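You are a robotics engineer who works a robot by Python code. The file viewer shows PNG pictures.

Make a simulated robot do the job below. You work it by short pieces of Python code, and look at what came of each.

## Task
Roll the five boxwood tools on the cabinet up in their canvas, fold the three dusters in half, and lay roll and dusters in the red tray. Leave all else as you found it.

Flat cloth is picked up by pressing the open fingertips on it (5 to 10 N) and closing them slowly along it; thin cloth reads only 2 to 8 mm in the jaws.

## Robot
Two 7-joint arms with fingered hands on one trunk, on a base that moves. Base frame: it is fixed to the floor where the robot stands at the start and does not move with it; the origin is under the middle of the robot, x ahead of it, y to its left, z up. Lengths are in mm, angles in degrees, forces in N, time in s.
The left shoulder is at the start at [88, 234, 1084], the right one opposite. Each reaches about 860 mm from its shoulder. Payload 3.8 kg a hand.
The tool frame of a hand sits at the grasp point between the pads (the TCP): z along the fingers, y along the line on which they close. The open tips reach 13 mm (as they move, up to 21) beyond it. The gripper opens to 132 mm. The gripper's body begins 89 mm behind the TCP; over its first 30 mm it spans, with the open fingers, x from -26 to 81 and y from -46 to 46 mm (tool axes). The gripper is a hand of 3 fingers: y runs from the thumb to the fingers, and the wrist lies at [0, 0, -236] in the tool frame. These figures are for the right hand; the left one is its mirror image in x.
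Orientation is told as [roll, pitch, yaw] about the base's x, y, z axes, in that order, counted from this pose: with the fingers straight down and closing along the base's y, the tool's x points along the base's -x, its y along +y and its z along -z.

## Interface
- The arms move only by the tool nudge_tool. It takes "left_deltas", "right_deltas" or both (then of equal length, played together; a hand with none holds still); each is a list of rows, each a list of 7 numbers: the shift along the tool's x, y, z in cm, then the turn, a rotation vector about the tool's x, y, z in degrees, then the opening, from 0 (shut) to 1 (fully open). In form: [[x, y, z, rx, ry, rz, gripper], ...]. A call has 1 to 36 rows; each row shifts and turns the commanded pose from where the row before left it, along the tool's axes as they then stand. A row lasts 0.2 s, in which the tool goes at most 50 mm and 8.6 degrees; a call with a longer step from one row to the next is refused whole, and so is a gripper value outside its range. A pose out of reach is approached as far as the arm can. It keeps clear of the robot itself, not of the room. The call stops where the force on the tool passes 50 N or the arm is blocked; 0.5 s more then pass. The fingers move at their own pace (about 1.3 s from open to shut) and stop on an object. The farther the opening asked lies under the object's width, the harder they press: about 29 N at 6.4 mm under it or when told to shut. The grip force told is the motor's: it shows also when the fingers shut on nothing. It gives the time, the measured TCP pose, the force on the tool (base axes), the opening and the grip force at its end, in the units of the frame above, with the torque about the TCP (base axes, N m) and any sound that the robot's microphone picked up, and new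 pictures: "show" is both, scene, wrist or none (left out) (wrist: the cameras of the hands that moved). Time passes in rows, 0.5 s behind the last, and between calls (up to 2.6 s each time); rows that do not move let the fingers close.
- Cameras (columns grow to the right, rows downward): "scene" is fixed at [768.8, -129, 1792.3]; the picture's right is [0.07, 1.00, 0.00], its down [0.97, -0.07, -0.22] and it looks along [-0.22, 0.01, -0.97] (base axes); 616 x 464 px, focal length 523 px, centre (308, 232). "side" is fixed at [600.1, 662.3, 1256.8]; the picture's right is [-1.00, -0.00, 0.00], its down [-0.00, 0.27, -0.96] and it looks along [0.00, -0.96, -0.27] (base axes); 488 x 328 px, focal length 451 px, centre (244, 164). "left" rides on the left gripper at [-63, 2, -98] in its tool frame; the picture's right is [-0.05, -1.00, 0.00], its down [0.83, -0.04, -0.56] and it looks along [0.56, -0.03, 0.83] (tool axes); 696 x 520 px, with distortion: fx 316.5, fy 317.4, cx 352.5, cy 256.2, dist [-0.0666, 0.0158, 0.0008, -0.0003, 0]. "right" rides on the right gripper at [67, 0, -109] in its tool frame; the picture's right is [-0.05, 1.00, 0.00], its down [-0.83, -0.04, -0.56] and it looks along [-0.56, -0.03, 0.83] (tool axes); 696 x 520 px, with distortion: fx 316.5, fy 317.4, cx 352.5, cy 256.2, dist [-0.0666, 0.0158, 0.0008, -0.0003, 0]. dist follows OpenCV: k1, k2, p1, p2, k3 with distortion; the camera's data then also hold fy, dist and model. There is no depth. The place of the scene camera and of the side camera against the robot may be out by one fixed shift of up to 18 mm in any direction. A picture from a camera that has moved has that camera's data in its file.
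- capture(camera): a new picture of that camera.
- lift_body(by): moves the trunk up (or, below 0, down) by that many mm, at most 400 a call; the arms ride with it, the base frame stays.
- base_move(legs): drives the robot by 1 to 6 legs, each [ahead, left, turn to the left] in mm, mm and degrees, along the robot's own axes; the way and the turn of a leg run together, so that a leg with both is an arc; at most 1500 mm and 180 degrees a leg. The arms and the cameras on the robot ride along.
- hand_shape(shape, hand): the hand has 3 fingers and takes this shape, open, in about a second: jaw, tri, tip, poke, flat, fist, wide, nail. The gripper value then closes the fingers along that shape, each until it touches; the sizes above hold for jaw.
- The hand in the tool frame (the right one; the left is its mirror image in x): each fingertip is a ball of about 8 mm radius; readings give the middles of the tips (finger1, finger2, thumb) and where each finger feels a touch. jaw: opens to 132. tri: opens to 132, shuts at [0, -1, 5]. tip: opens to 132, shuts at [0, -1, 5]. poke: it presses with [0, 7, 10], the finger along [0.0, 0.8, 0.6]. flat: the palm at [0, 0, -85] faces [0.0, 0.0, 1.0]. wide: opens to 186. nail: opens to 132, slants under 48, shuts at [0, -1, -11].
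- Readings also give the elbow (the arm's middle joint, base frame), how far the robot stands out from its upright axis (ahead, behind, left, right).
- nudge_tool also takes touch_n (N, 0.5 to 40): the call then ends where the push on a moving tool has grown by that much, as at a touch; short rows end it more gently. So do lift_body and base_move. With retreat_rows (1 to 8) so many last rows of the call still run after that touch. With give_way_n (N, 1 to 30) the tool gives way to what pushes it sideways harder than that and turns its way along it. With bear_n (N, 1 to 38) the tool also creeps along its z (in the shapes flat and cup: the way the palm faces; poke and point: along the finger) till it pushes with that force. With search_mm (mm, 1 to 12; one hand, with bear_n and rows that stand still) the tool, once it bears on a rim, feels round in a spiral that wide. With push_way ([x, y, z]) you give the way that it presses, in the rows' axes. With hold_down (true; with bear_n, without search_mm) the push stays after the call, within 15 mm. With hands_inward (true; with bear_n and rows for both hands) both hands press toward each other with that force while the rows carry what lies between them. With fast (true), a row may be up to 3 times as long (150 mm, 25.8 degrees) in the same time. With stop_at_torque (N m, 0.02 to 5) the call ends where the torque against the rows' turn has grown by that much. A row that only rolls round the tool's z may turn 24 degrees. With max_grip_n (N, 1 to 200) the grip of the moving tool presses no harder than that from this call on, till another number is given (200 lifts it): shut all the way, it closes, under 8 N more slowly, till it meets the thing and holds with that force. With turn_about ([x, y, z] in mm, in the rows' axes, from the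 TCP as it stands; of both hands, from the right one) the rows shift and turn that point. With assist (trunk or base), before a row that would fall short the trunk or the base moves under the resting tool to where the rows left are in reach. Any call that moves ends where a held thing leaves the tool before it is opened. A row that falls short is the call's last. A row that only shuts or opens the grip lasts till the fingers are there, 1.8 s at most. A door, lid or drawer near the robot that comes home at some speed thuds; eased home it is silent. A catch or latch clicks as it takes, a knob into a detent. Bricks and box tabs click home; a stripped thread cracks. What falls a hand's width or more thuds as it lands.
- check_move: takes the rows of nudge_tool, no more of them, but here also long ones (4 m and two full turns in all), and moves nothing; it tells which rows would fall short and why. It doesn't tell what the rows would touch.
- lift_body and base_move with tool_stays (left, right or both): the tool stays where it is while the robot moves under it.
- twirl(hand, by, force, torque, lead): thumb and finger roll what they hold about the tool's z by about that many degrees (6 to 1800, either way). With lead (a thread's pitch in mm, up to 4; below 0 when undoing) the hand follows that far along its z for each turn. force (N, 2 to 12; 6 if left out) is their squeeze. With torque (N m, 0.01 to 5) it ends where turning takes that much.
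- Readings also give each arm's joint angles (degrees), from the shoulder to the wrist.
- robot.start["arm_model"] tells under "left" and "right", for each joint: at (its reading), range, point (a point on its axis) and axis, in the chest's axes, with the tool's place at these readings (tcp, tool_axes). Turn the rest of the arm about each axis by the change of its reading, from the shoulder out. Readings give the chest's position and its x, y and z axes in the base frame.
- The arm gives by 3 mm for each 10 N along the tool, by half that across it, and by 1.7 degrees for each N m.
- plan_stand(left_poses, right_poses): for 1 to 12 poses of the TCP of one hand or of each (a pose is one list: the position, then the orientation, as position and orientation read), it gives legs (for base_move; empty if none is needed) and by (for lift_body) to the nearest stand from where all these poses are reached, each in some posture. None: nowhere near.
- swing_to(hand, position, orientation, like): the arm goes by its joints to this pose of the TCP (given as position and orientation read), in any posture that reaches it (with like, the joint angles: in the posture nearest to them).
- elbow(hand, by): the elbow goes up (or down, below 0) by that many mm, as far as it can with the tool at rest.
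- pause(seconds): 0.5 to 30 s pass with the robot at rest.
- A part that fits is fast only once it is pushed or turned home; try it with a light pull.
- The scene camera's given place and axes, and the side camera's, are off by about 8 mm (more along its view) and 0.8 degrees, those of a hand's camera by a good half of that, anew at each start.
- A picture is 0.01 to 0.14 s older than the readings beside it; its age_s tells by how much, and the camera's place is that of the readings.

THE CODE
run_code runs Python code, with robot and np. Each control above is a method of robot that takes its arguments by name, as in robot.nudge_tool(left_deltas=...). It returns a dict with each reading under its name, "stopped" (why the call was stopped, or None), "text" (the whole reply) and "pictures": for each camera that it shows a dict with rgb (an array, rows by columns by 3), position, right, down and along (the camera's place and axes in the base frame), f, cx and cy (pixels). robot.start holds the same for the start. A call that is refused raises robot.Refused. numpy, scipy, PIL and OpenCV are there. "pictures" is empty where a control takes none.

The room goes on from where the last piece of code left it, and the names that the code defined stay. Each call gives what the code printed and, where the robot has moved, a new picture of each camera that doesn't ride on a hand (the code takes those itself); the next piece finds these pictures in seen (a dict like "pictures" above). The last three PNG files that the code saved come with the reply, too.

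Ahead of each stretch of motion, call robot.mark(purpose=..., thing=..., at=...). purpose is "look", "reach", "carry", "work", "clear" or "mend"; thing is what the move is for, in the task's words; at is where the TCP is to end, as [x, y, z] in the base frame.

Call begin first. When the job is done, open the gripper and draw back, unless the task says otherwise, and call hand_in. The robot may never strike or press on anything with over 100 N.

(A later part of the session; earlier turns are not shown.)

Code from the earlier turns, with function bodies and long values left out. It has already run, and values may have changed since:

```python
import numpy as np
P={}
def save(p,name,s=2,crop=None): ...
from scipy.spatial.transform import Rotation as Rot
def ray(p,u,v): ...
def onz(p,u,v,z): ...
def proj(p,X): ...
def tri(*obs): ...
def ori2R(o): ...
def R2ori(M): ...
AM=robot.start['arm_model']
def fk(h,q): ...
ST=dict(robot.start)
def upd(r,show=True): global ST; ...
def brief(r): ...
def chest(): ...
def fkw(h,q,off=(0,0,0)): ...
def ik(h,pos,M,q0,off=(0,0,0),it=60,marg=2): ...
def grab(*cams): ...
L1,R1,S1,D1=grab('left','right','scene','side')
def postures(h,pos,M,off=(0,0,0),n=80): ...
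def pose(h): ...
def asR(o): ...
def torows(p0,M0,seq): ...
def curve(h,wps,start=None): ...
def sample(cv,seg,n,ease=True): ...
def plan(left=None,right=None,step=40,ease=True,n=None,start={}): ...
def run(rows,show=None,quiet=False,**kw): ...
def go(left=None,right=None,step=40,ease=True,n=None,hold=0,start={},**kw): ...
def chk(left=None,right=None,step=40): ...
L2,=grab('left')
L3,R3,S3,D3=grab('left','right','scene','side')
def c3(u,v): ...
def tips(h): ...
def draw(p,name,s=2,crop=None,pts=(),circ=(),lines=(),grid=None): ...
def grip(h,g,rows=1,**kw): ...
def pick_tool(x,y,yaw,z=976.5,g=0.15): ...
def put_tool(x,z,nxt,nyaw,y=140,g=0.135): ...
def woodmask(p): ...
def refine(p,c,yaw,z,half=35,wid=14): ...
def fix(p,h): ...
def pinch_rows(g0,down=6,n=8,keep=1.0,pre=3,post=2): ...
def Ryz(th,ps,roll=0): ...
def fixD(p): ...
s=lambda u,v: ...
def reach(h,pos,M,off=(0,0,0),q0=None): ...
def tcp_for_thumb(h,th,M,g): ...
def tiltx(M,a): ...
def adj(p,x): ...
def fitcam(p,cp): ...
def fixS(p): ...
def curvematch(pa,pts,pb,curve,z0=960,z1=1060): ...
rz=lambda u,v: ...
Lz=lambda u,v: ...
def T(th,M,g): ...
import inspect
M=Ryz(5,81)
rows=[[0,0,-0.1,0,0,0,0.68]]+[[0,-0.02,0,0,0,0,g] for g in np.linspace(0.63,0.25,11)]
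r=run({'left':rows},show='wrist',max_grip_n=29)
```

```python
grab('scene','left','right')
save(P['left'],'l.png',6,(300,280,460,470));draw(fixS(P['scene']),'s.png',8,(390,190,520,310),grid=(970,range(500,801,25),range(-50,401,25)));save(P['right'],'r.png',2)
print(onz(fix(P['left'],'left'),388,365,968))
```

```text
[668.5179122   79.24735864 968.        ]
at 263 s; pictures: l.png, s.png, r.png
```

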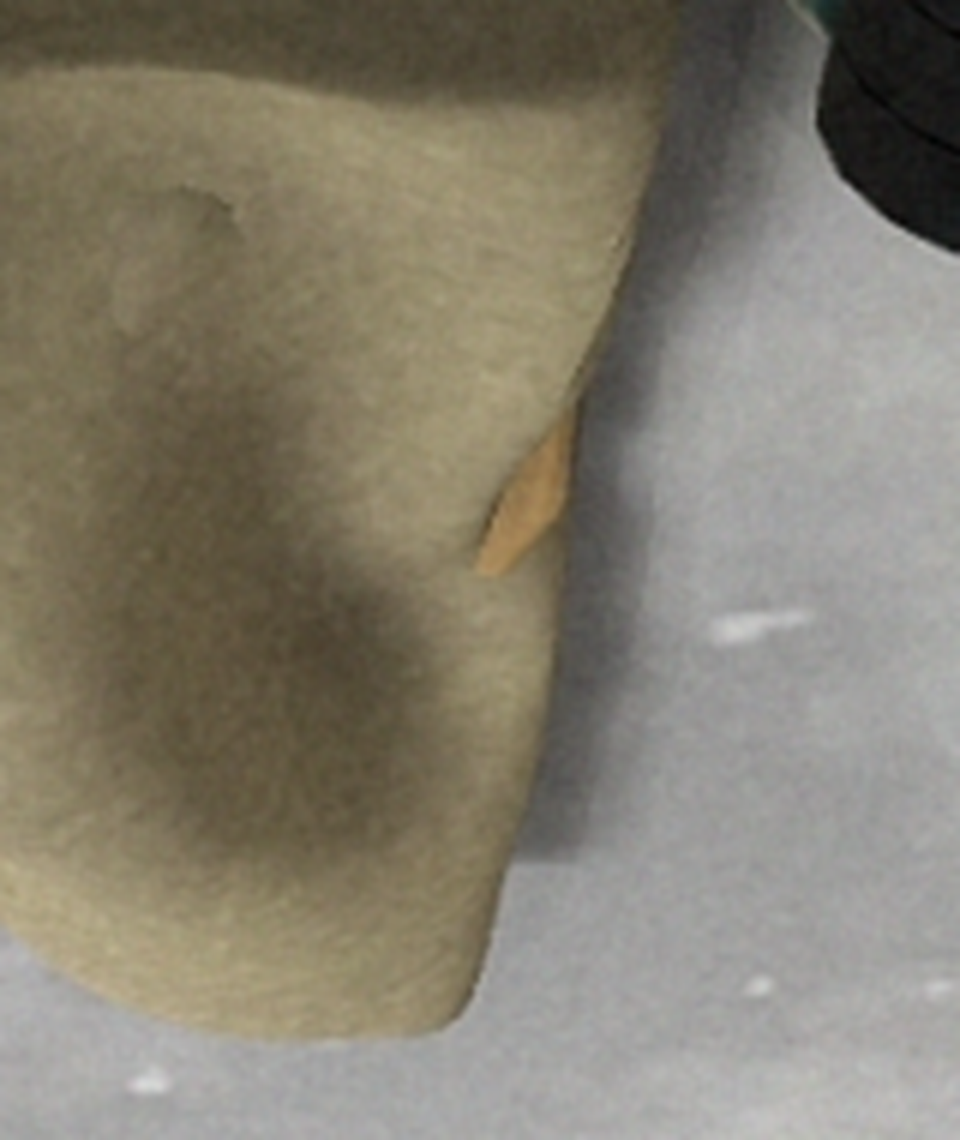

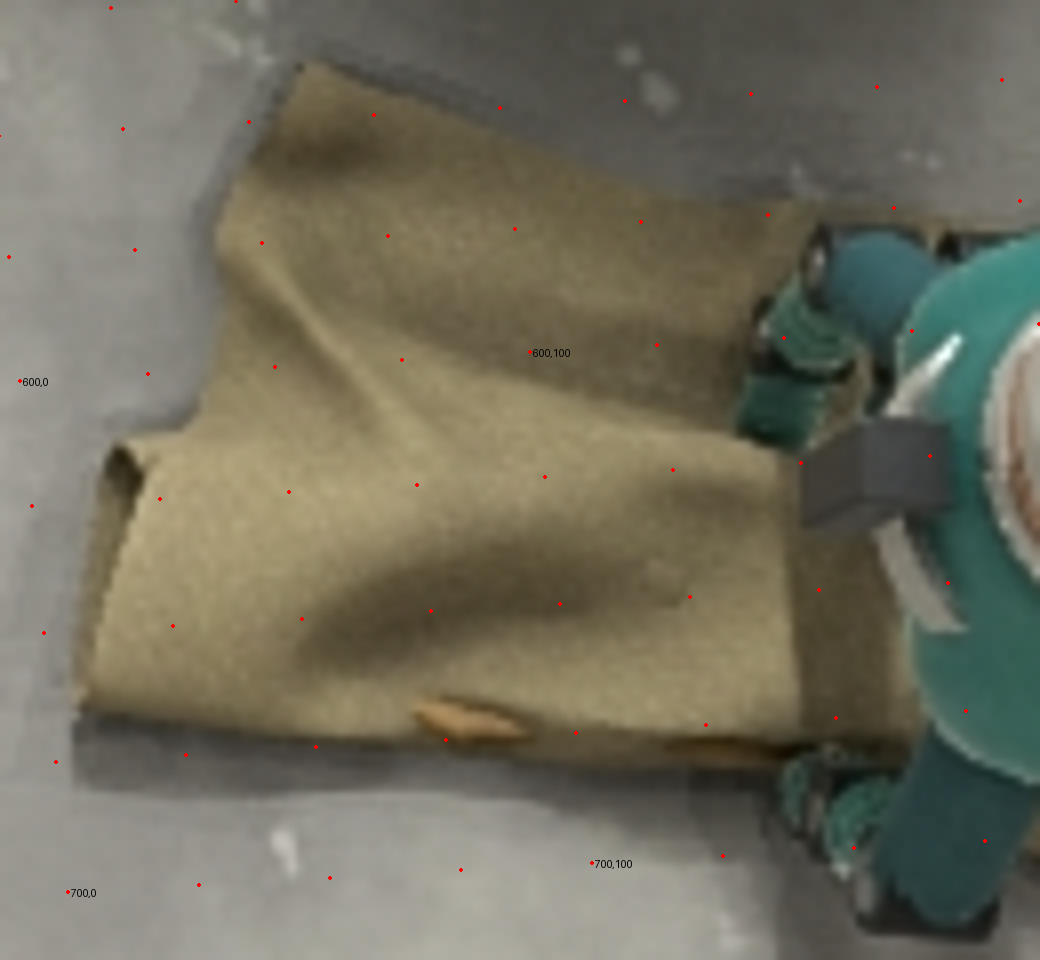

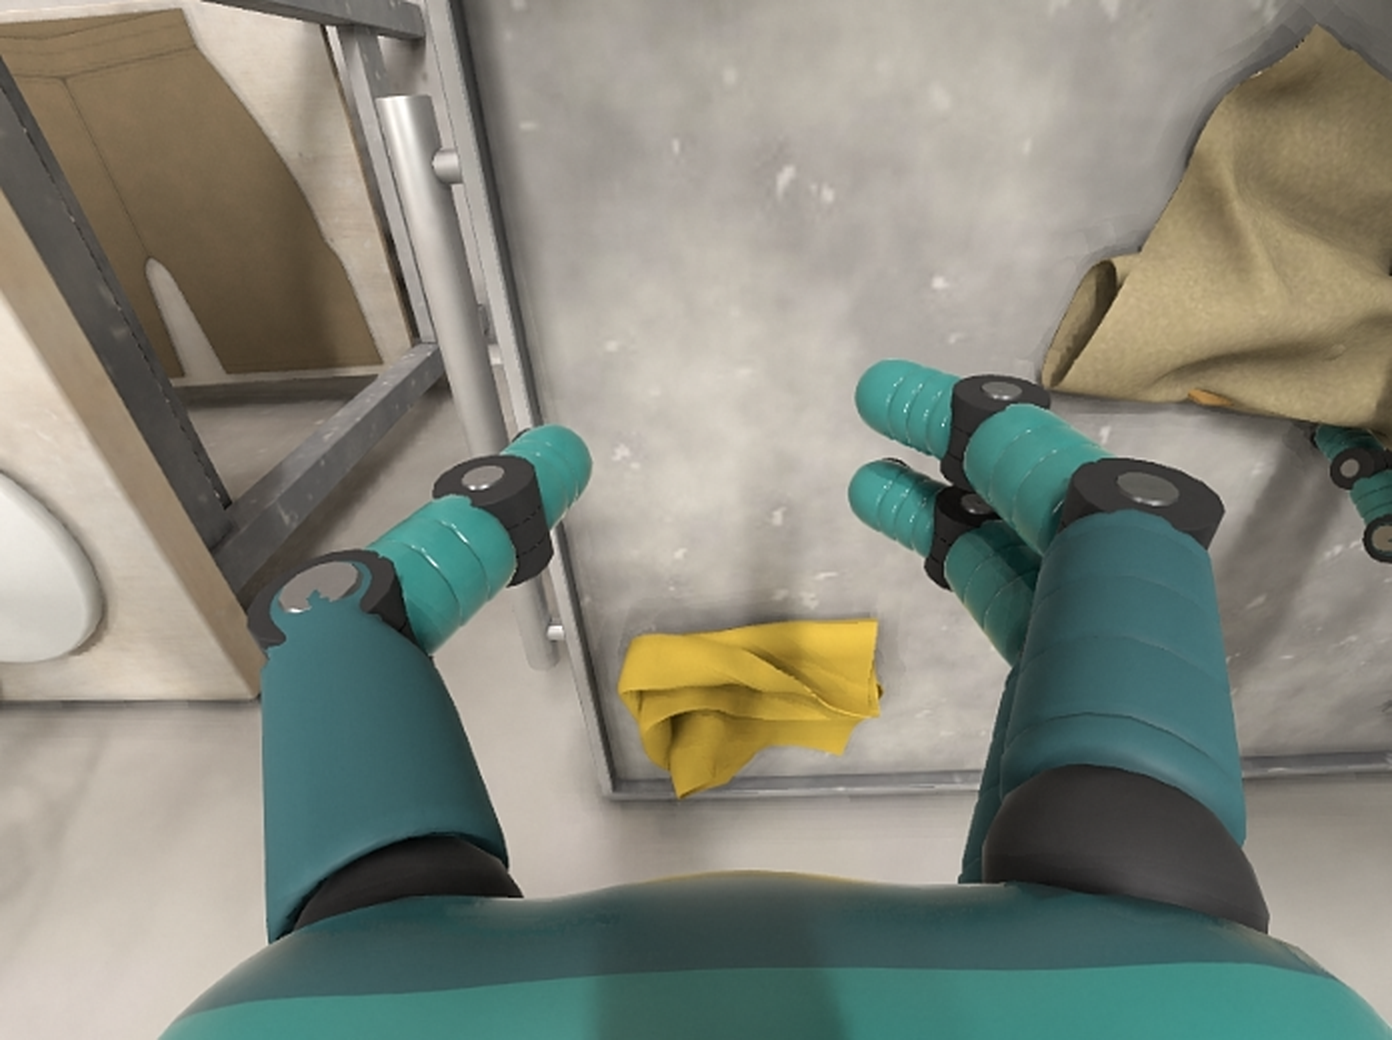

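```python
robot.mark(purpose='carry',thing='roll',at=[653,151,986])
r=run({'left':[[0,0,0,0,0,0,0.1]]+[[0,0,-0.3,0,0,0,0.1]]*4+[[0,0,0,0,0,0,0.1]]*2},show='wrist',max_grip_n=12)
print(tips('left'));print([l for l in r['text'].split('\n') if 'touch' in l or 'left_fingert' in l or 'left_mean' in l or 'left_torq' in l])
grab('scene','side','right')
save(P['left'],'l.png',2);save(P['side'],'d.png',4,(60,180,340,328));save(P['scene'],'s.png',5,(380,170,616,330))
```

```text
t 264.6 stopped: None
  left [652.3, 151.1, 988.2] [-0.2, 0.1, 81.0] F [-2.7, 0.2, 7.5] w 47.8 gf 5.2 q [119.1, 40.2, -98.7, 105.7, 110.3, -67.7, -106.5]
  right [620.1, -131.6, 1107.4] [0.0, 0.1, 0.0] F [0.0, -0.1, 0.3] w 55.0 gf 0.1 q [121.3, 88.8, -92.2, 120.5, 116.6, -89.3, -35.7]
[[622.75251653 167.71843052 983.36843837]
 [617.71933209 143.60882036 983.30718544]
 [683.18813332 146.60750025 985.20823363]]
['left_mean force: [-2.5, 0.66, 7.73]', 'left_torque: [0.01, -0.04, 0.0]', 'left_fingertips: [[-11.8, 31.8, 4.7], [12.8, 33.0, 4.8], [-0.4, -31.2, 3.1]]', 'left_touch: [[-10.4, 26.5, 7.7], [11.9, 27.2, 8.9], [0.7, -26.1, 8.8]]']
at 265 s; pictures: scene, side, l.png, d.png, s.png
```

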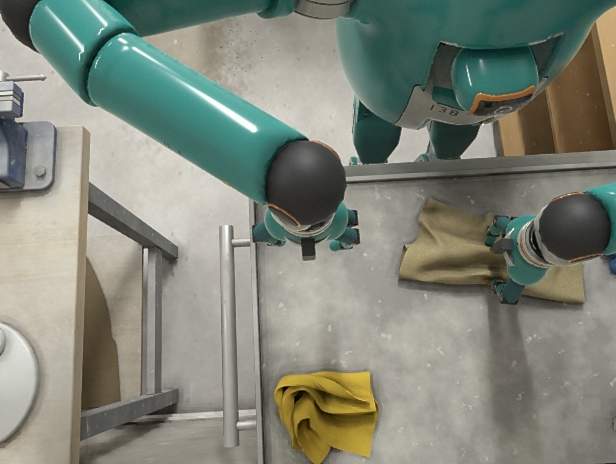

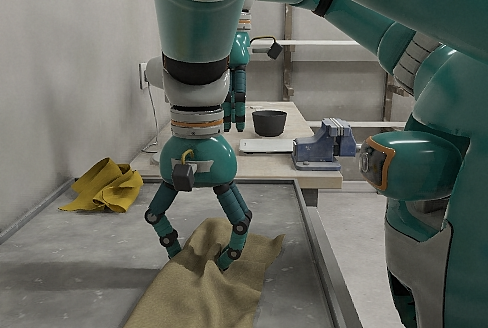

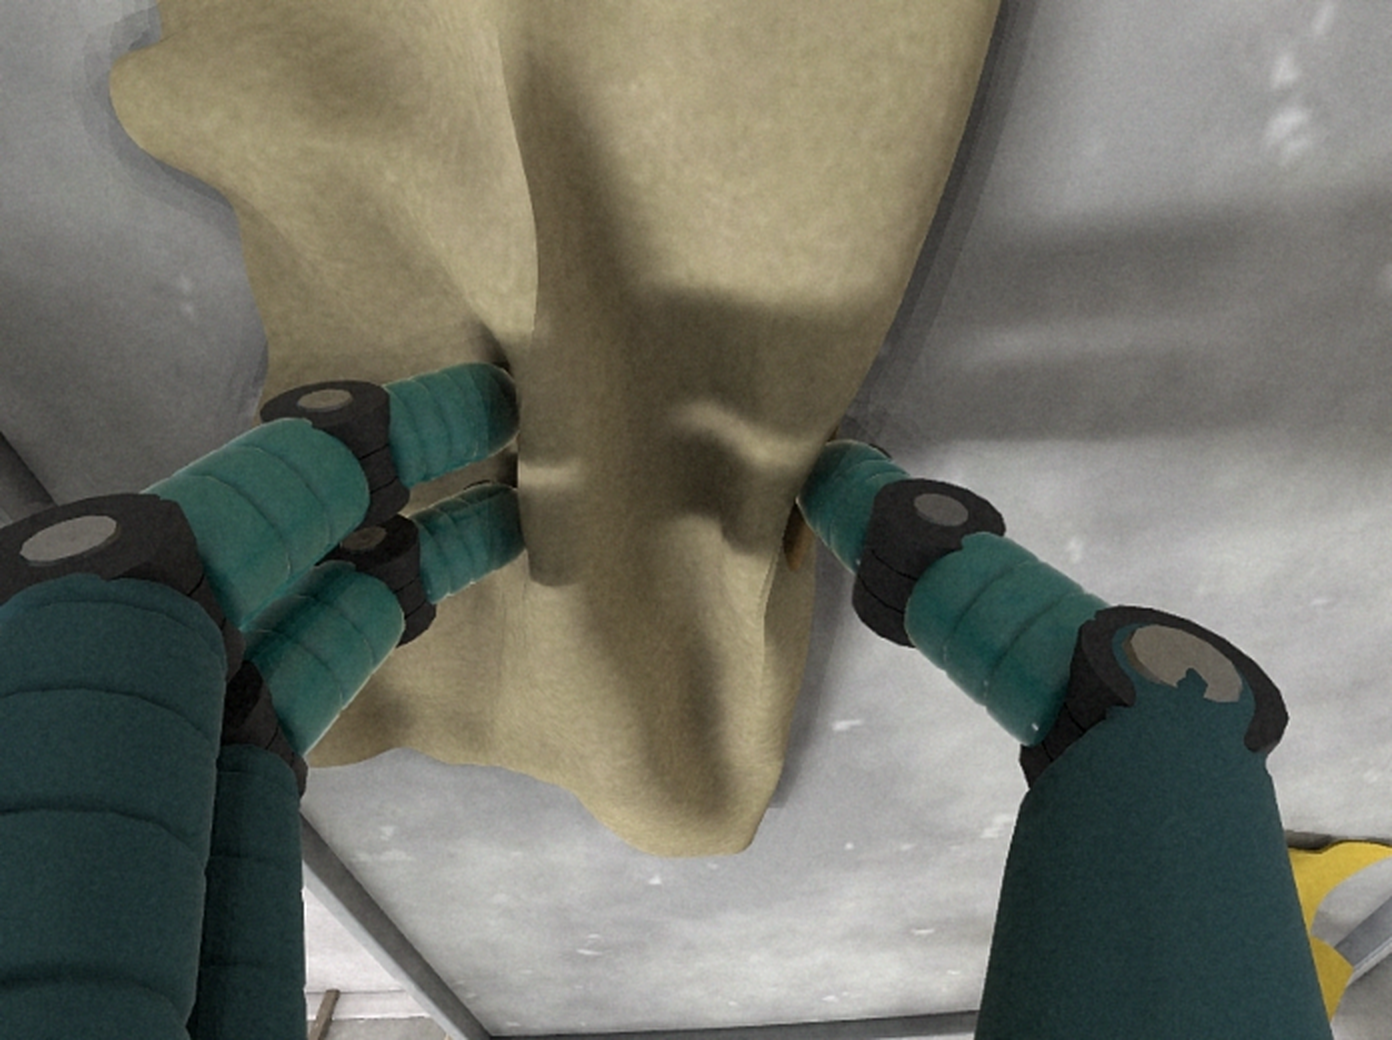

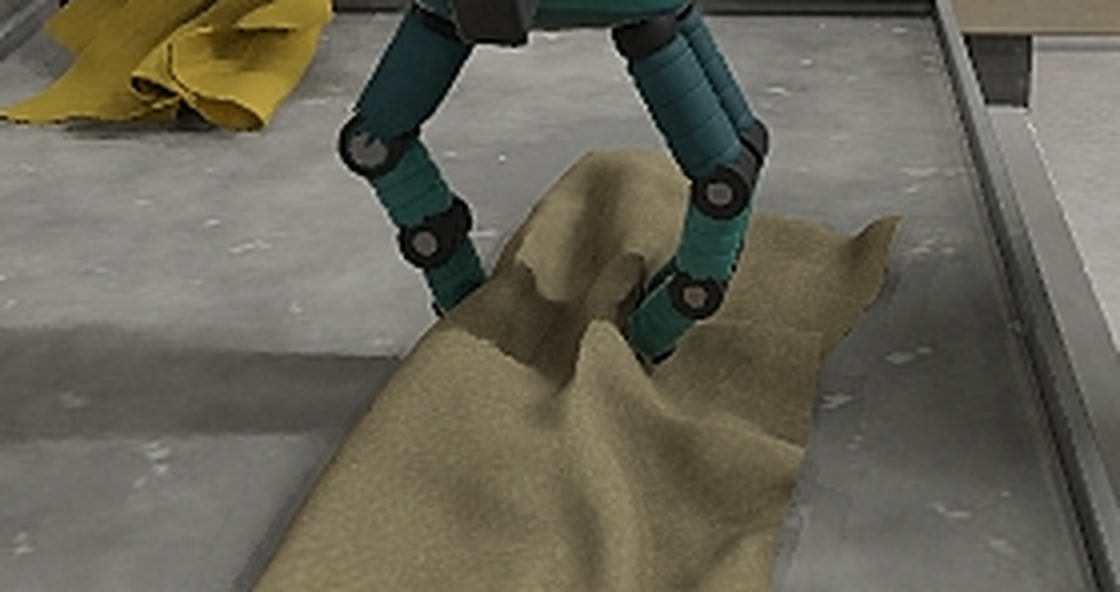

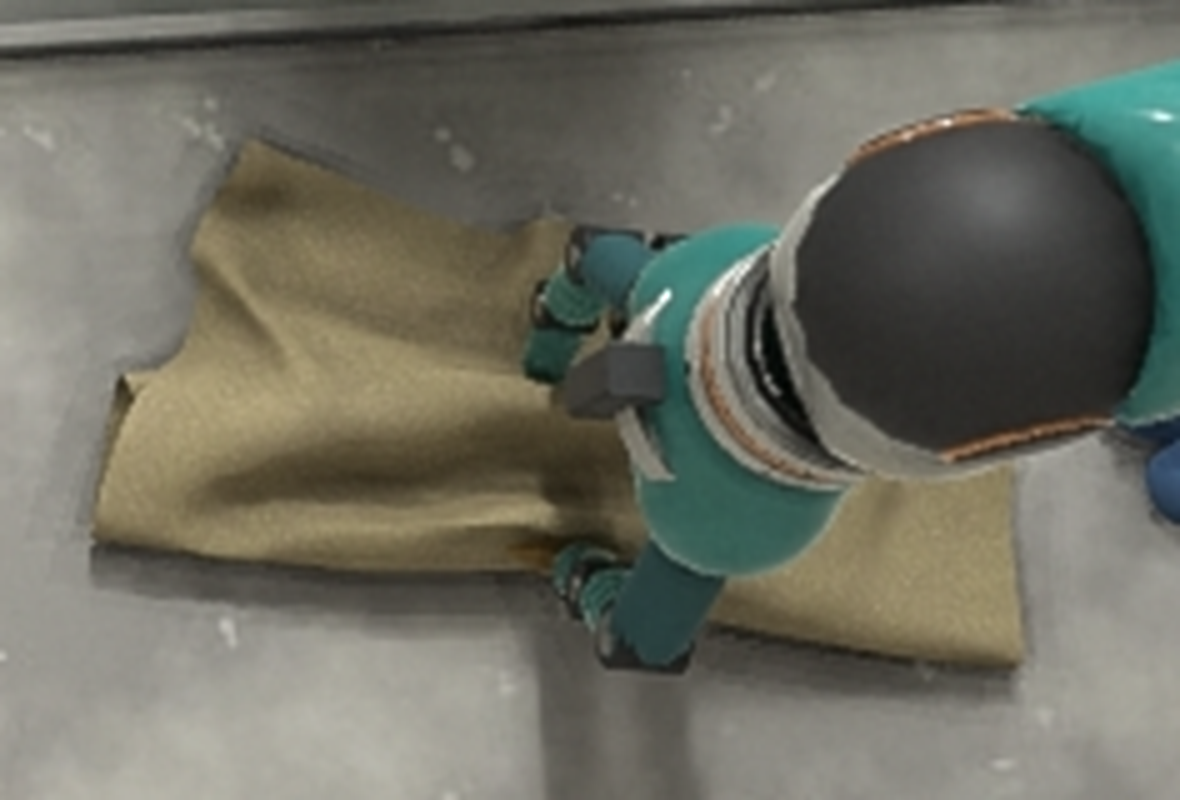

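```python
print(robot.start['text'][:3000])
for c,p in robot.start['pictures'].items(): save(p,f'st_{c}.png',2)
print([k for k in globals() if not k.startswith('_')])
save(robot.start['pictures']['scene'],'a.png',2);save(robot.start['pictures']['side'],'b.png',3);save(robot.start['pictures']['left'],'c.png',2)
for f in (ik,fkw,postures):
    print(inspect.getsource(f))
```

```text
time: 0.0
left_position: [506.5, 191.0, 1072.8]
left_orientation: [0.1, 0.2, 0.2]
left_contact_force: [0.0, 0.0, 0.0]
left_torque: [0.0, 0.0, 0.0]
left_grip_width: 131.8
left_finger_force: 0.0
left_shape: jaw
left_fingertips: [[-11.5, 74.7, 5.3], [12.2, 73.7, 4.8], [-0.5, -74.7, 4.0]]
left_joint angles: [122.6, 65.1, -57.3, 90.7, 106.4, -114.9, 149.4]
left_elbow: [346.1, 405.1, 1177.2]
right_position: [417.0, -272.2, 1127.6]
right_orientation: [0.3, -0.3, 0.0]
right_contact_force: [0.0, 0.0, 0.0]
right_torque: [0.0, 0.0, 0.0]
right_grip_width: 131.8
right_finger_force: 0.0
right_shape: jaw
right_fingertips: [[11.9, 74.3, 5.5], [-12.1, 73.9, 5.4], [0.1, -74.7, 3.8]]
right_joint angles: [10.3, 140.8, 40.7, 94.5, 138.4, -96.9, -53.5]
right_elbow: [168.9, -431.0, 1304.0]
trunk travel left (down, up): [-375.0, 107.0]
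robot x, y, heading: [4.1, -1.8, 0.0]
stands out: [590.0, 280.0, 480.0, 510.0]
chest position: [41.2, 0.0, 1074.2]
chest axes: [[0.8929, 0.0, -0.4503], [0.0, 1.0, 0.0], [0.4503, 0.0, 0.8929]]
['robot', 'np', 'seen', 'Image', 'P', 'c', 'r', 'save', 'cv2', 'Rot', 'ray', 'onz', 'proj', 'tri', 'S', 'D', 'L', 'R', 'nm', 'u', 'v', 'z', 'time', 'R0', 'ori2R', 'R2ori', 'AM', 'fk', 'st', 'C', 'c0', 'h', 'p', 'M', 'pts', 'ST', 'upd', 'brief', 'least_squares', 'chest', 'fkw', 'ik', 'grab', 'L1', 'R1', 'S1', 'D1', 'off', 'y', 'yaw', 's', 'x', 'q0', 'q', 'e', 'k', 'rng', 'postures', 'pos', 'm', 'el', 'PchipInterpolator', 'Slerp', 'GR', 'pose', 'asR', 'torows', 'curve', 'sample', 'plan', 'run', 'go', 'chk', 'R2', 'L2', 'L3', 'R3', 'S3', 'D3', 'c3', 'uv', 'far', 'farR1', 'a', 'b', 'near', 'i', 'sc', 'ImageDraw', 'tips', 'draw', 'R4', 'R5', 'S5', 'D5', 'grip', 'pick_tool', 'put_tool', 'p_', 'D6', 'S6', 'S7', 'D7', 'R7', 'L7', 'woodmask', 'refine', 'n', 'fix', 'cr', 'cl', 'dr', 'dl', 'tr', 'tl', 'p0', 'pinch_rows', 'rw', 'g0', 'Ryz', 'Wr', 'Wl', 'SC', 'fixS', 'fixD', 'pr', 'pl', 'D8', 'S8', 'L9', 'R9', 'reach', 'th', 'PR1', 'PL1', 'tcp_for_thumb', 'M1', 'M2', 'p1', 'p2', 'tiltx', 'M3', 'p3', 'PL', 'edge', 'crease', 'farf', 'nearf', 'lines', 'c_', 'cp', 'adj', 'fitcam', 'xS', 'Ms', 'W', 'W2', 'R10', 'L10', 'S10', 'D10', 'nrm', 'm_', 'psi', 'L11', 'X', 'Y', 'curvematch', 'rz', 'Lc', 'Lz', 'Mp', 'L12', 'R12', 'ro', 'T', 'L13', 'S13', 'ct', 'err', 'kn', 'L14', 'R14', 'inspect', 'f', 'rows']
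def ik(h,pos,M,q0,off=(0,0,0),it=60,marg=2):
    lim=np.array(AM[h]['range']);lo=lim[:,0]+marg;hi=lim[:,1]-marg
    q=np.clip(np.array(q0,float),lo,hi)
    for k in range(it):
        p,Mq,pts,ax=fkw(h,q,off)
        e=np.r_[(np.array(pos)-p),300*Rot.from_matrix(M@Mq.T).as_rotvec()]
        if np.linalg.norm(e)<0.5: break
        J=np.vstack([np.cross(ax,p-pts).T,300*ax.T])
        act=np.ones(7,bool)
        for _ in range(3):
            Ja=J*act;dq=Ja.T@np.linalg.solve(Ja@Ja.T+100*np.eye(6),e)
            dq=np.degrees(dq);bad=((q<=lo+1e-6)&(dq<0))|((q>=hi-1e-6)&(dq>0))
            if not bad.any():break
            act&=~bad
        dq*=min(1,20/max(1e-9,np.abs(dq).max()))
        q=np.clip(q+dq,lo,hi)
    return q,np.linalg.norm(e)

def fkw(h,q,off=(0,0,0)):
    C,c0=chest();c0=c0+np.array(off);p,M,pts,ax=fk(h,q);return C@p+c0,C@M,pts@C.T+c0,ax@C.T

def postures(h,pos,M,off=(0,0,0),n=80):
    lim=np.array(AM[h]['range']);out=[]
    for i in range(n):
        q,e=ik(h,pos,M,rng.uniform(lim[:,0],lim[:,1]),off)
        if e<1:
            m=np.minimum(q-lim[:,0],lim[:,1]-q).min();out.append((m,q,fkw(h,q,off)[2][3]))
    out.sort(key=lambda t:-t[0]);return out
at 265 s; pictures: a.png, b.png, c.png
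```

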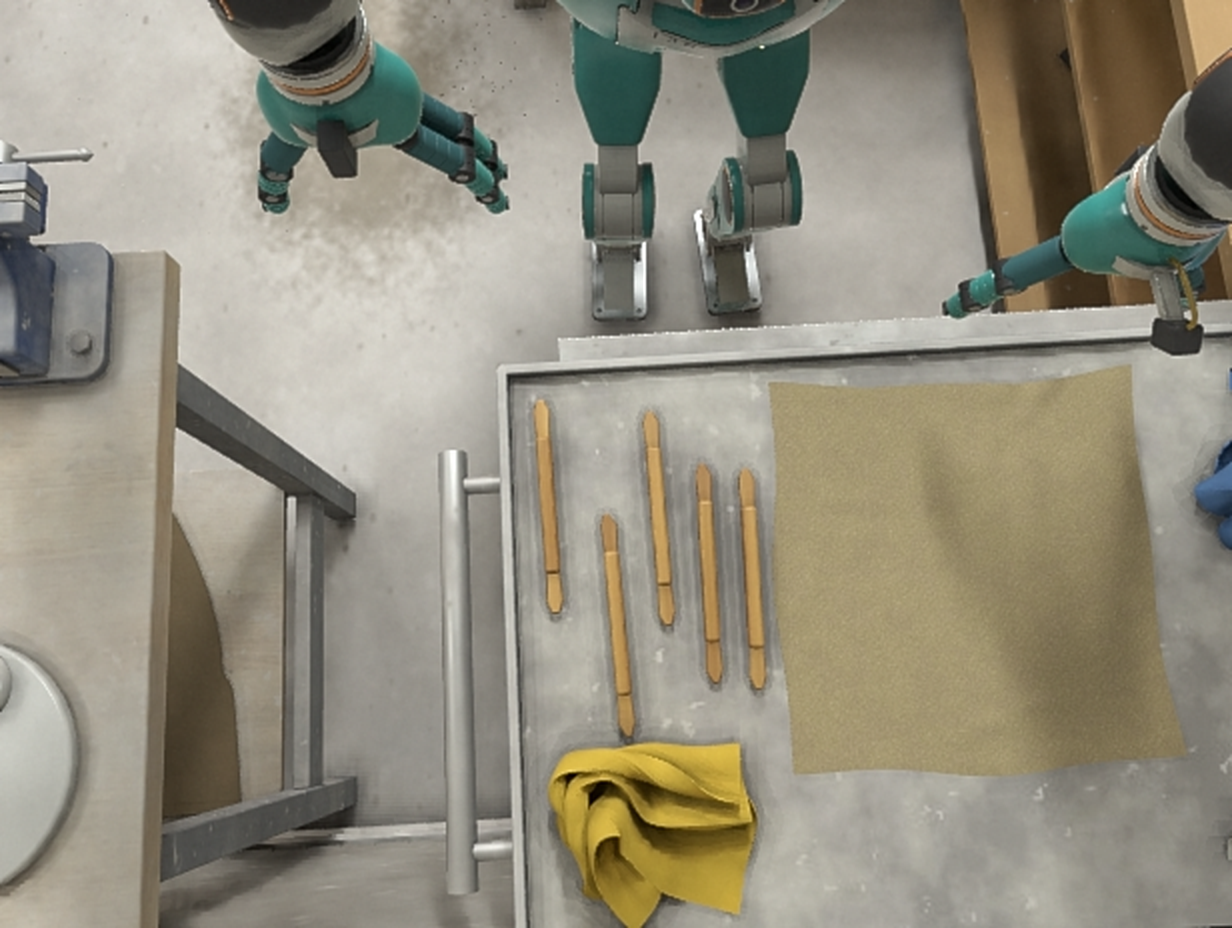

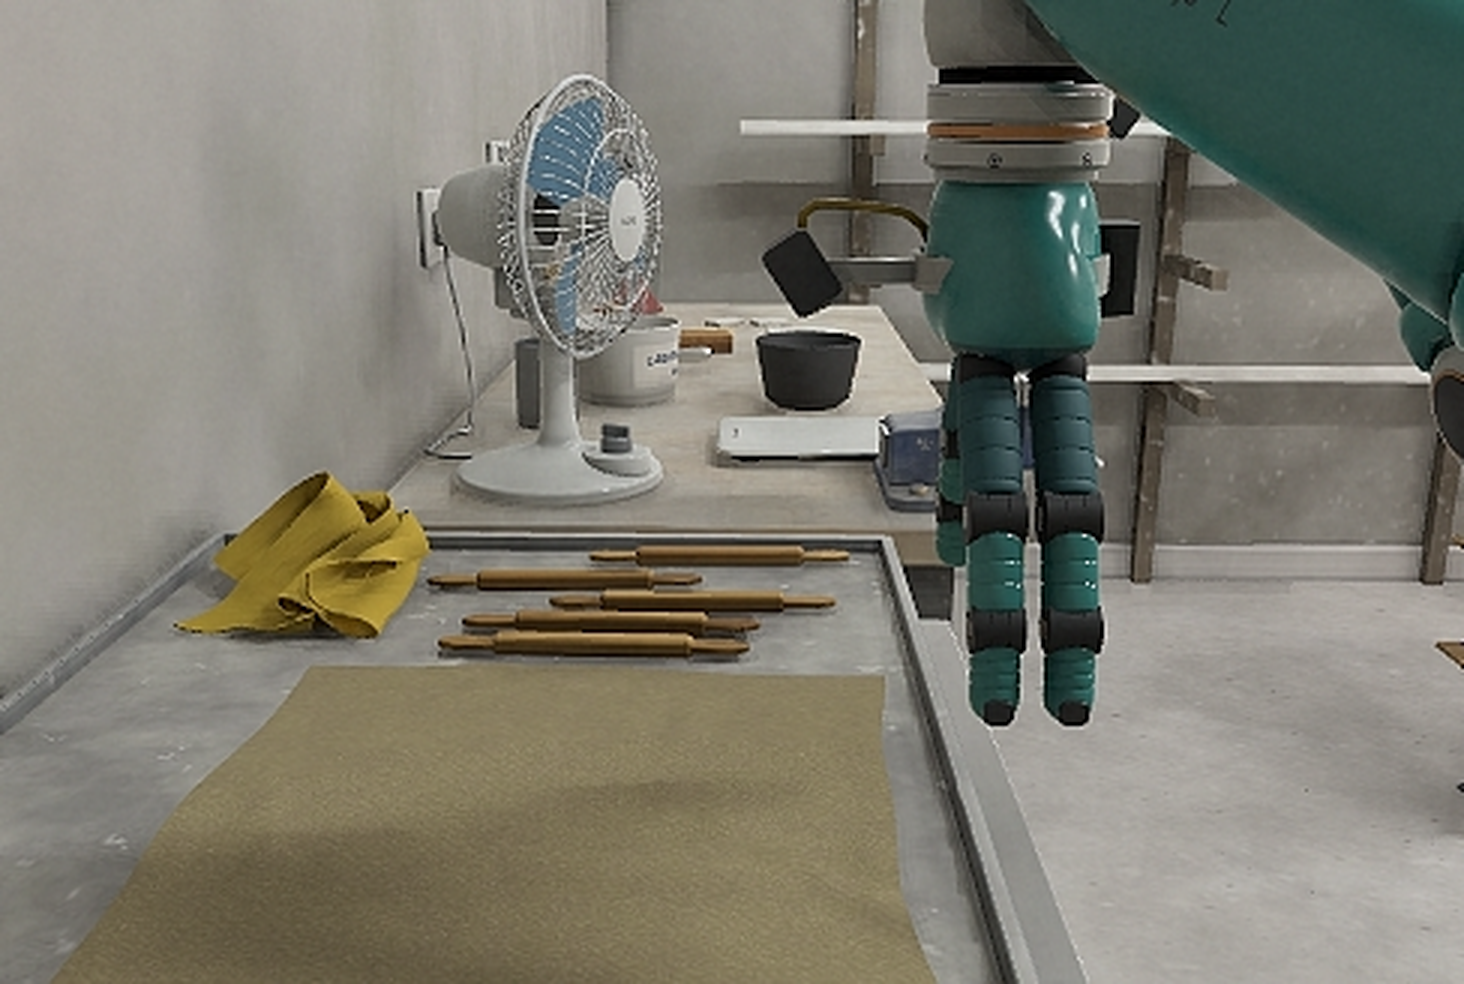

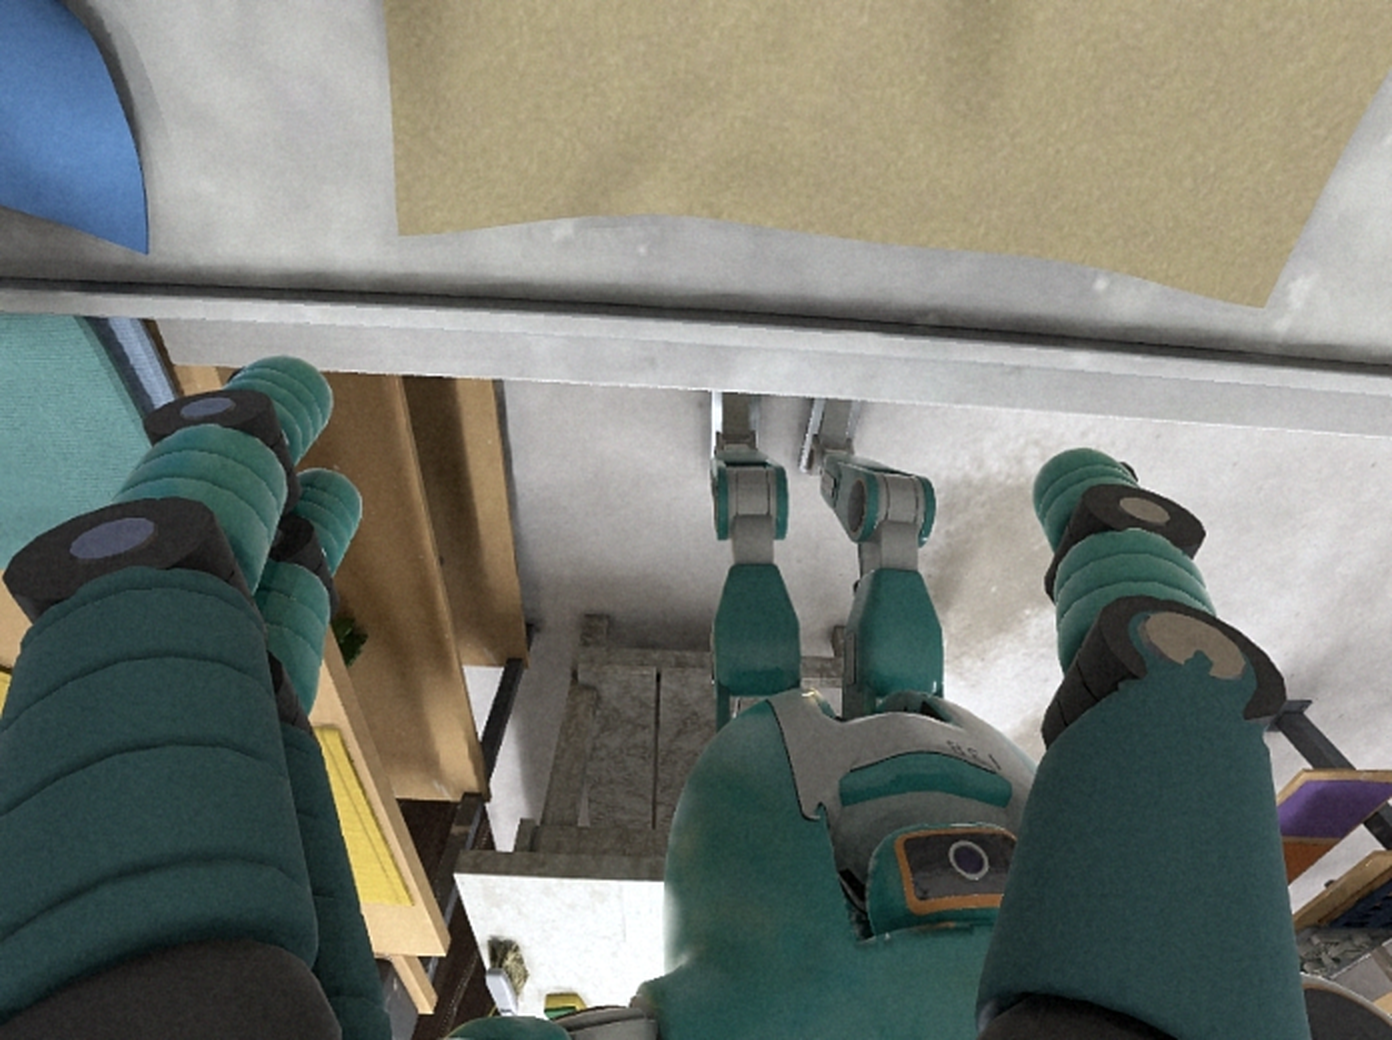

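```python
def toRob(pos,M,base):
    # express a world pose as it would appear if the base stood at 'base' but with the present chest
    bx,by,ps=base; cur=ST['robot x, y, heading']
    Rz=Rot.from_euler('z',cur[2]-ps,degrees=True).as_matrix()
    return Rz@(np.array(pos,float)-[bx,by,0])+[cur[0],cur[1],0],Rz@M
def fromRob(p,base):
    bx,by,ps=base; cur=ST['robot x, y, heading']
    Rz=Rot.from_euler('z',ps-cur[2],degrees=True).as_matrix()
    return (np.array(p,float)-[cur[0],cur[1],0])@Rz.T+[bx,by,0]
def reachb(h,pos,M,base,q0=None,dz=0):
    p,Mr=toRob(pos,M,base)
    q,e=ik(h,p,Mr,q0 if q0 is not None else ST[h+'_joint angles'],(0,0,dz),it=120)
    return round(e,1),q.round().tolist(),fromRob(fkw(h,q,(0,0,dz))[2][3],base).round().tolist()
print(AM['left']['range'],AM['right']['range'])
for base in [(290,250,35),(290,250,45),(290,250,55),(290,250,70),(300,280,45),(300,280,60),(270,230,50)]:
    print(base)
    for y in (560,650):
        print('  L',y,reachb('left',[600,y,865],Ryz(0,180),base))
        for tl in (0,15,25):
            print('  R',y,tl,reachb('right',[850,y,865],Ryz(-tl*.6,0,tl*.8),base))
print(robot.plan_stand(left_poses=[[600,640,865,0,0,180]],right_poses=[[850,640,865,0,0,0]]))
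```

```text
[[-66.0, 170.0], [-23.0, 147.0], [-147.0, 147.0], [2.0, 144.0], [-164.0, 164.0], [-115.0, 115.0], [-172.0, 172.0]] [[-66.0, 170.0], [-23.0, 147.0], [-147.0, 147.0], [2.0, 144.0], [-164.0, 164.0], [-115.0, 115.0], [-172.0, 172.0]]
(290, 250, 35)
  L 560 (np.float64(0.0), [111.0, 40.0, -114.0, 101.0, 103.0, -53.0, -51.0], [394.0, 690.0, 1275.0])
  R 560 0 (np.float64(15.5), [95.0, 4.0, -95.0, 4.0, 111.0, -81.0, -37.0], [641.0, 331.0, 1139.0])
  R 560 15 (np.float64(0.3), [97.0, 29.0, -99.0, 56.0, 99.0, -56.0, -7.0], [730.0, 240.0, 1190.0])
  R 560 25 (np.float64(0.1), [98.0, 35.0, -102.0, 70.0, 84.0, -46.0, 11.0], [745.0, 211.0, 1200.0])
  L 650 (np.float64(0.0), [107.0, 48.0, -114.0, 93.0, 106.0, -56.0, -67.0], [359.0, 722.0, 1263.0])
  R 650 0 (np.float64(75.2), [96.0, 3.0, -94.0, 10.0, 110.0, -75.0, -30.0], [634.0, 338.0, 1146.0])
  R 650 15 (np.float64(28.6), [95.0, 9.0, -93.0, 24.0, 102.0, -62.0, -20.0], [661.0, 317.0, 1149.0])
  R 650 25 (np.float64(0.1), [96.0, 12.0, -96.0, 33.0, 96.0, -51.0, -10.0], [675.0, 306.0, 1155.0])
(290, 250, 45)
  L 560 (np.float64(0.0), [111.0, 28.0, -110.0, 90.0, 107.0, -56.0, -59.0], [369.0, 664.0, 1260.0])
  R 560 0 (np.float64(0.5), [95.0, 34.0, -100.0, 46.0, 111.0, -71.0, -16.0], [743.0, 293.0, 1187.0])
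  R 560 15 (np.float64(0.4), [97.0, 45.0, -102.0, 73.0, 94.0, -53.0, 4.0], [774.0, 239.0, 1212.0])
  R 560 25 (np.float64(0.0), [96.0, 50.0, -104.0, 84.0, 77.0, -45.0, 22.0], [784.0, 216.0, 1217.0])
  L 650 (np.float64(0.2), [106.0, 34.0, -110.0, 81.0, 109.0, -59.0, -75.0], [341.0, 691.0, 1245.0])
  R 650 0 (np.float64(46.3), [94.0, 11.0, -96.0, 7.0, 113.0, -80.0, -31.0], [652.0, 374.0, 1142.0])
  R 650 15 (np.float64(0.2), [95.0, 24.0, -98.0, 38.0, 103.0, -60.0, -11.0], [711.0, 331.0, 1169.0])
  R 650 25 (np.float64(0.3), [96.0, 33.0, -101.0, 58.0, 88.0, -48.0, 9.0], [741.0, 297.0, 1187.0])
(290, 250, 55)
  L 560 (np.float64(0.4), [111.0, 17.0, -107.0, 79.0, 110.0, -60.0, -68.0], [346.0, 632.0, 1243.0])
  R 560 0 (np.float64(0.3), [95.0, 52.0, -103.0, 66.0, 109.0, -66.0, -7.0], [790.0, 289.0, 1213.0])
  R 560 15 (np.float64(0.2), [95.0, 61.0, -105.0, 86.0, 90.0, -51.0, 13.0], [807.0, 245.0, 1230.0])
  R 560 25 (np.float64(0.1), [94.0, 65.0, -105.0, 96.0, 70.0, -46.0, 31.0], [813.0, 224.0, 1229.0])
  L 650 (np.float64(0.2), [106.0, 20.0, -106.0, 67.0, 112.0, -63.0, -84.0], [327.0, 653.0, 1224.0])
  R 650 0 (np.float64(0.7), [91.0, 22.0, -98.0, 11.0, 114.0, -79.0, -29.0], [683.0, 405.0, 1145.0])
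  R 650 15 (np.float64(0.0), [94.0, 44.0, -101.0, 61.0, 98.0, -55.0, 2.0], [768.0, 325.0, 1200.0])
  R 650 25 (np.float64(0.0), [95.0, 50.0, -104.0, 74.0, 82.0, -46.0, 21.0], [783.0, 302.0, 1209.0])
(290, 250, 70)
  L 560 (np.float64(0.1), [111.0, -2.0, -102.0, 61.0, 112.0, -66.0, -82.0], [323.0, 573.0, 1214.0])
  R 560 0 (np.float64(0.0), [93.0, 77.0, -108.0, 86.0, 106.0, -60.0, 2.0], [828.0, 297.0, 1243.0])
  R 560 15 (np.float64(0.2), [94.0, 84.0, -110.0, 102.0, 83.0, -48.0, 22.0], [837.0, 259.0, 1253.0])
  R 560 25 (np.float64(0.1), [91.0, 87.0, -110.0, 110.0, 62.0, -45.0, 41.0], [840.0, 242.0, 1250.0])
  L 650 (np.float64(0.0), [106.0, -3.0, -102.0, 40.0, 114.0, -72.0, -100.0], [323.0, 573.0, 1184.0])
  R 650 0 (np.float64(0.0), [92.0, 61.0, -104.0, 61.0, 112.0, -66.0, -6.0], [793.0, 378.0, 1212.0])
  R 650 15 (np.float64(0.3), [93.0, 70.0, -106.0, 83.0, 92.0, -51.0, 15.0], [815.0, 336.0, 1232.0])
  R 650 25 (np.float64(0.1), [92.0, 73.0, -107.0, 93.0, 73.0, -45.0, 34.0], [823.0, 318.0, 1234.0])
(300, 280, 45)
  L 560 (np.float64(0.0), [112.0, 27.0, -110.0, 95.0, 105.0, -55.0, -53.0], [385.0, 685.0, 1268.0])
  R 560 0 (np.float64(0.0), [96.0, 41.0, -101.0, 61.0, 109.0, -68.0, -10.0], [775.0, 289.0, 1204.0])
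  R 560 15 (np.float64(0.3), [97.0, 51.0, -103.0, 82.0, 91.0, -52.0, 10.0], [794.0, 242.0, 1223.0])
  R 560 25 (np.float64(0.0), [96.0, 55.0, -104.0, 93.0, 72.0, -46.0, 27.0], [801.0, 220.0, 1224.0])
  L 650 (np.float64(0.2), [108.0, 34.0, -110.0, 87.0, 107.0, -57.0, -68.0], [352.0, 718.0, 1255.0])
  R 650 0 (np.float64(16.9), [94.0, 11.0, -97.0, 8.0, 113.0, -80.0, -31.0], [667.0, 401.0, 1142.0])
  R 650 15 (np.float64(0.2), [96.0, 33.0, -100.0, 56.0, 99.0, -56.0, -2.0], [752.0, 325.0, 1191.0])
  R 650 25 (np.float64(0.1), [97.0, 39.0, -103.0, 70.0, 83.0, -47.0, 17.0], [769.0, 300.0, 1202.0])
(300, 280, 60)
  L 560 (np.float64(0.0), [113.0, 11.0, -105.0, 79.0, 109.0, -60.0, -66.0], [349.0, 640.0, 1243.0])
  R 560 0 (np.float64(0.0), [95.0, 66.0, -106.0, 83.0, 105.0, -62.0, 1.0], [825.0, 293.0, 1234.0])
  R 560 15 (np.float64(0.2), [95.0, 74.0, -107.0, 100.0, 83.0, -50.0, 21.0], [835.0, 254.0, 1245.0])
  R 560 25 (np.float64(0.1), [93.0, 77.0, -107.0, 108.0, 63.0, -46.0, 39.0], [839.0, 235.0, 1241.0])
  L 650 (np.float64(0.2), [108.0, 15.0, -105.0, 69.0, 111.0, -63.0, -81.0], [328.0, 664.0, 1226.0])
  R 650 0 (np.float64(0.0), [94.0, 49.0, -102.0, 57.0, 111.0, -68.0, -8.0], [786.0, 376.0, 1202.0])
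  R 650 15 (np.float64(0.3), [95.0, 59.0, -104.0, 80.0, 92.0, -52.0, 13.0], [810.0, 332.0, 1224.0])
  R 650 25 (np.float64(0.1), [94.0, 62.0, -105.0, 90.0, 73.0, -47.0, 32.0], [819.0, 313.0, 1226.0])
(270, 230, 50)
  L 560 (np.float64(0.3), [109.0, 21.0, -108.0, 77.0, 110.0, -60.0, -70.0], [343.0, 625.0, 1240.0])
  R 560 0 (np.float64(0.0), [94.0, 36.0, -100.0, 42.0, 112.0, -72.0, -19.0], [730.0, 298.0, 1182.0])
  R 560 15 (np.float64(0.4), [95.0, 49.0, -102.0, 70.0, 96.0, -53.0, 2.0], [765.0, 240.0, 1210.0])
  R 560 25 (np.float64(0.0), [95.0, 54.0, -104.0, 82.0, 79.0, -45.0, 20.0], [774.0, 216.0, 1216.0])
  L 650 (np.float64(0.2), [105.0, 24.0, -107.0, 65.0, 113.0, -64.0, -85.0], [326.0, 645.0, 1221.0])
  R 650 0 (np.float64(52.6), [92.0, 14.0, -95.0, 4.0, 114.0, -80.0, -33.0], [640.0, 373.0, 1138.0])
  R 650 15 (np.float64(0.4), [93.0, 27.0, -97.0, 32.0, 105.0, -60.0, -15.0], [695.0, 335.0, 1163.0])
  R 650 25 (np.float64(0.3), [94.0, 37.0, -100.0, 55.0, 90.0, -48.0, 6.0], [730.0, 297.0, 1184.0])
{'stopped': None, 'text': 'legs: [[0.0, 75.0, 0.0], [0.0, 0.0, 60.0]]\nby: -200.0', 'legs': [[0.0, 75.0, 0.0], [0.0, 0.0, 60.0]], 'by': -200.0, 'pictures': {}}
at 265 s; pictures: scene, side
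```

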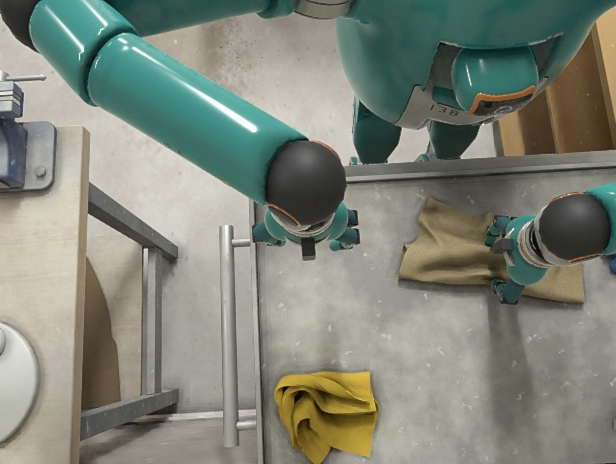

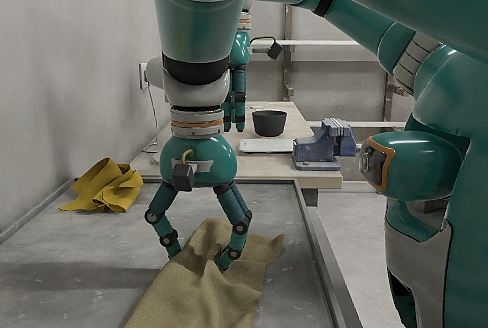

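```python
for nm_ in ('L1','L2','L3','L7','L9','L10','L11','L12','L13','L14'):
    p=globals()[nm_];print(nm_,np.round(p['position']),np.round(p['along'],2))
save(L1,'a.png',2);save(L2,'b.png',2);save(L3,'c.png',2)
```

```text
L1 [ 573.  195. 1271.] [-0.57 -0.03 -0.82]
L2 [ 398.  220. 1260.] [-0.03  0.55 -0.83]
L3 [ 663.  359. 1258.] [-0.03  0.56 -0.83]
L7 [ 509.  236. 1084.] [ 0.37  0.42 -0.83]
L9 [ 696.  201. 1156.] [ 0.07  0.47 -0.88]
L10 [ 522.  332. 1165.] [ 0.54  0.13 -0.83]
L11 [ 607.  318. 1130.] [ 0.55 -0.11 -0.83]
L12 [ 692.  286. 1092.] [-0.06 -0.71 -0.7 ]
L13 [ 656.  342. 1106.] [ 0.03 -0.55 -0.83]
L14 [ 655.  342. 1106.] [ 0.03 -0.55 -0.83]
at 265 s; pictures: a.png, b.png, c.png
```

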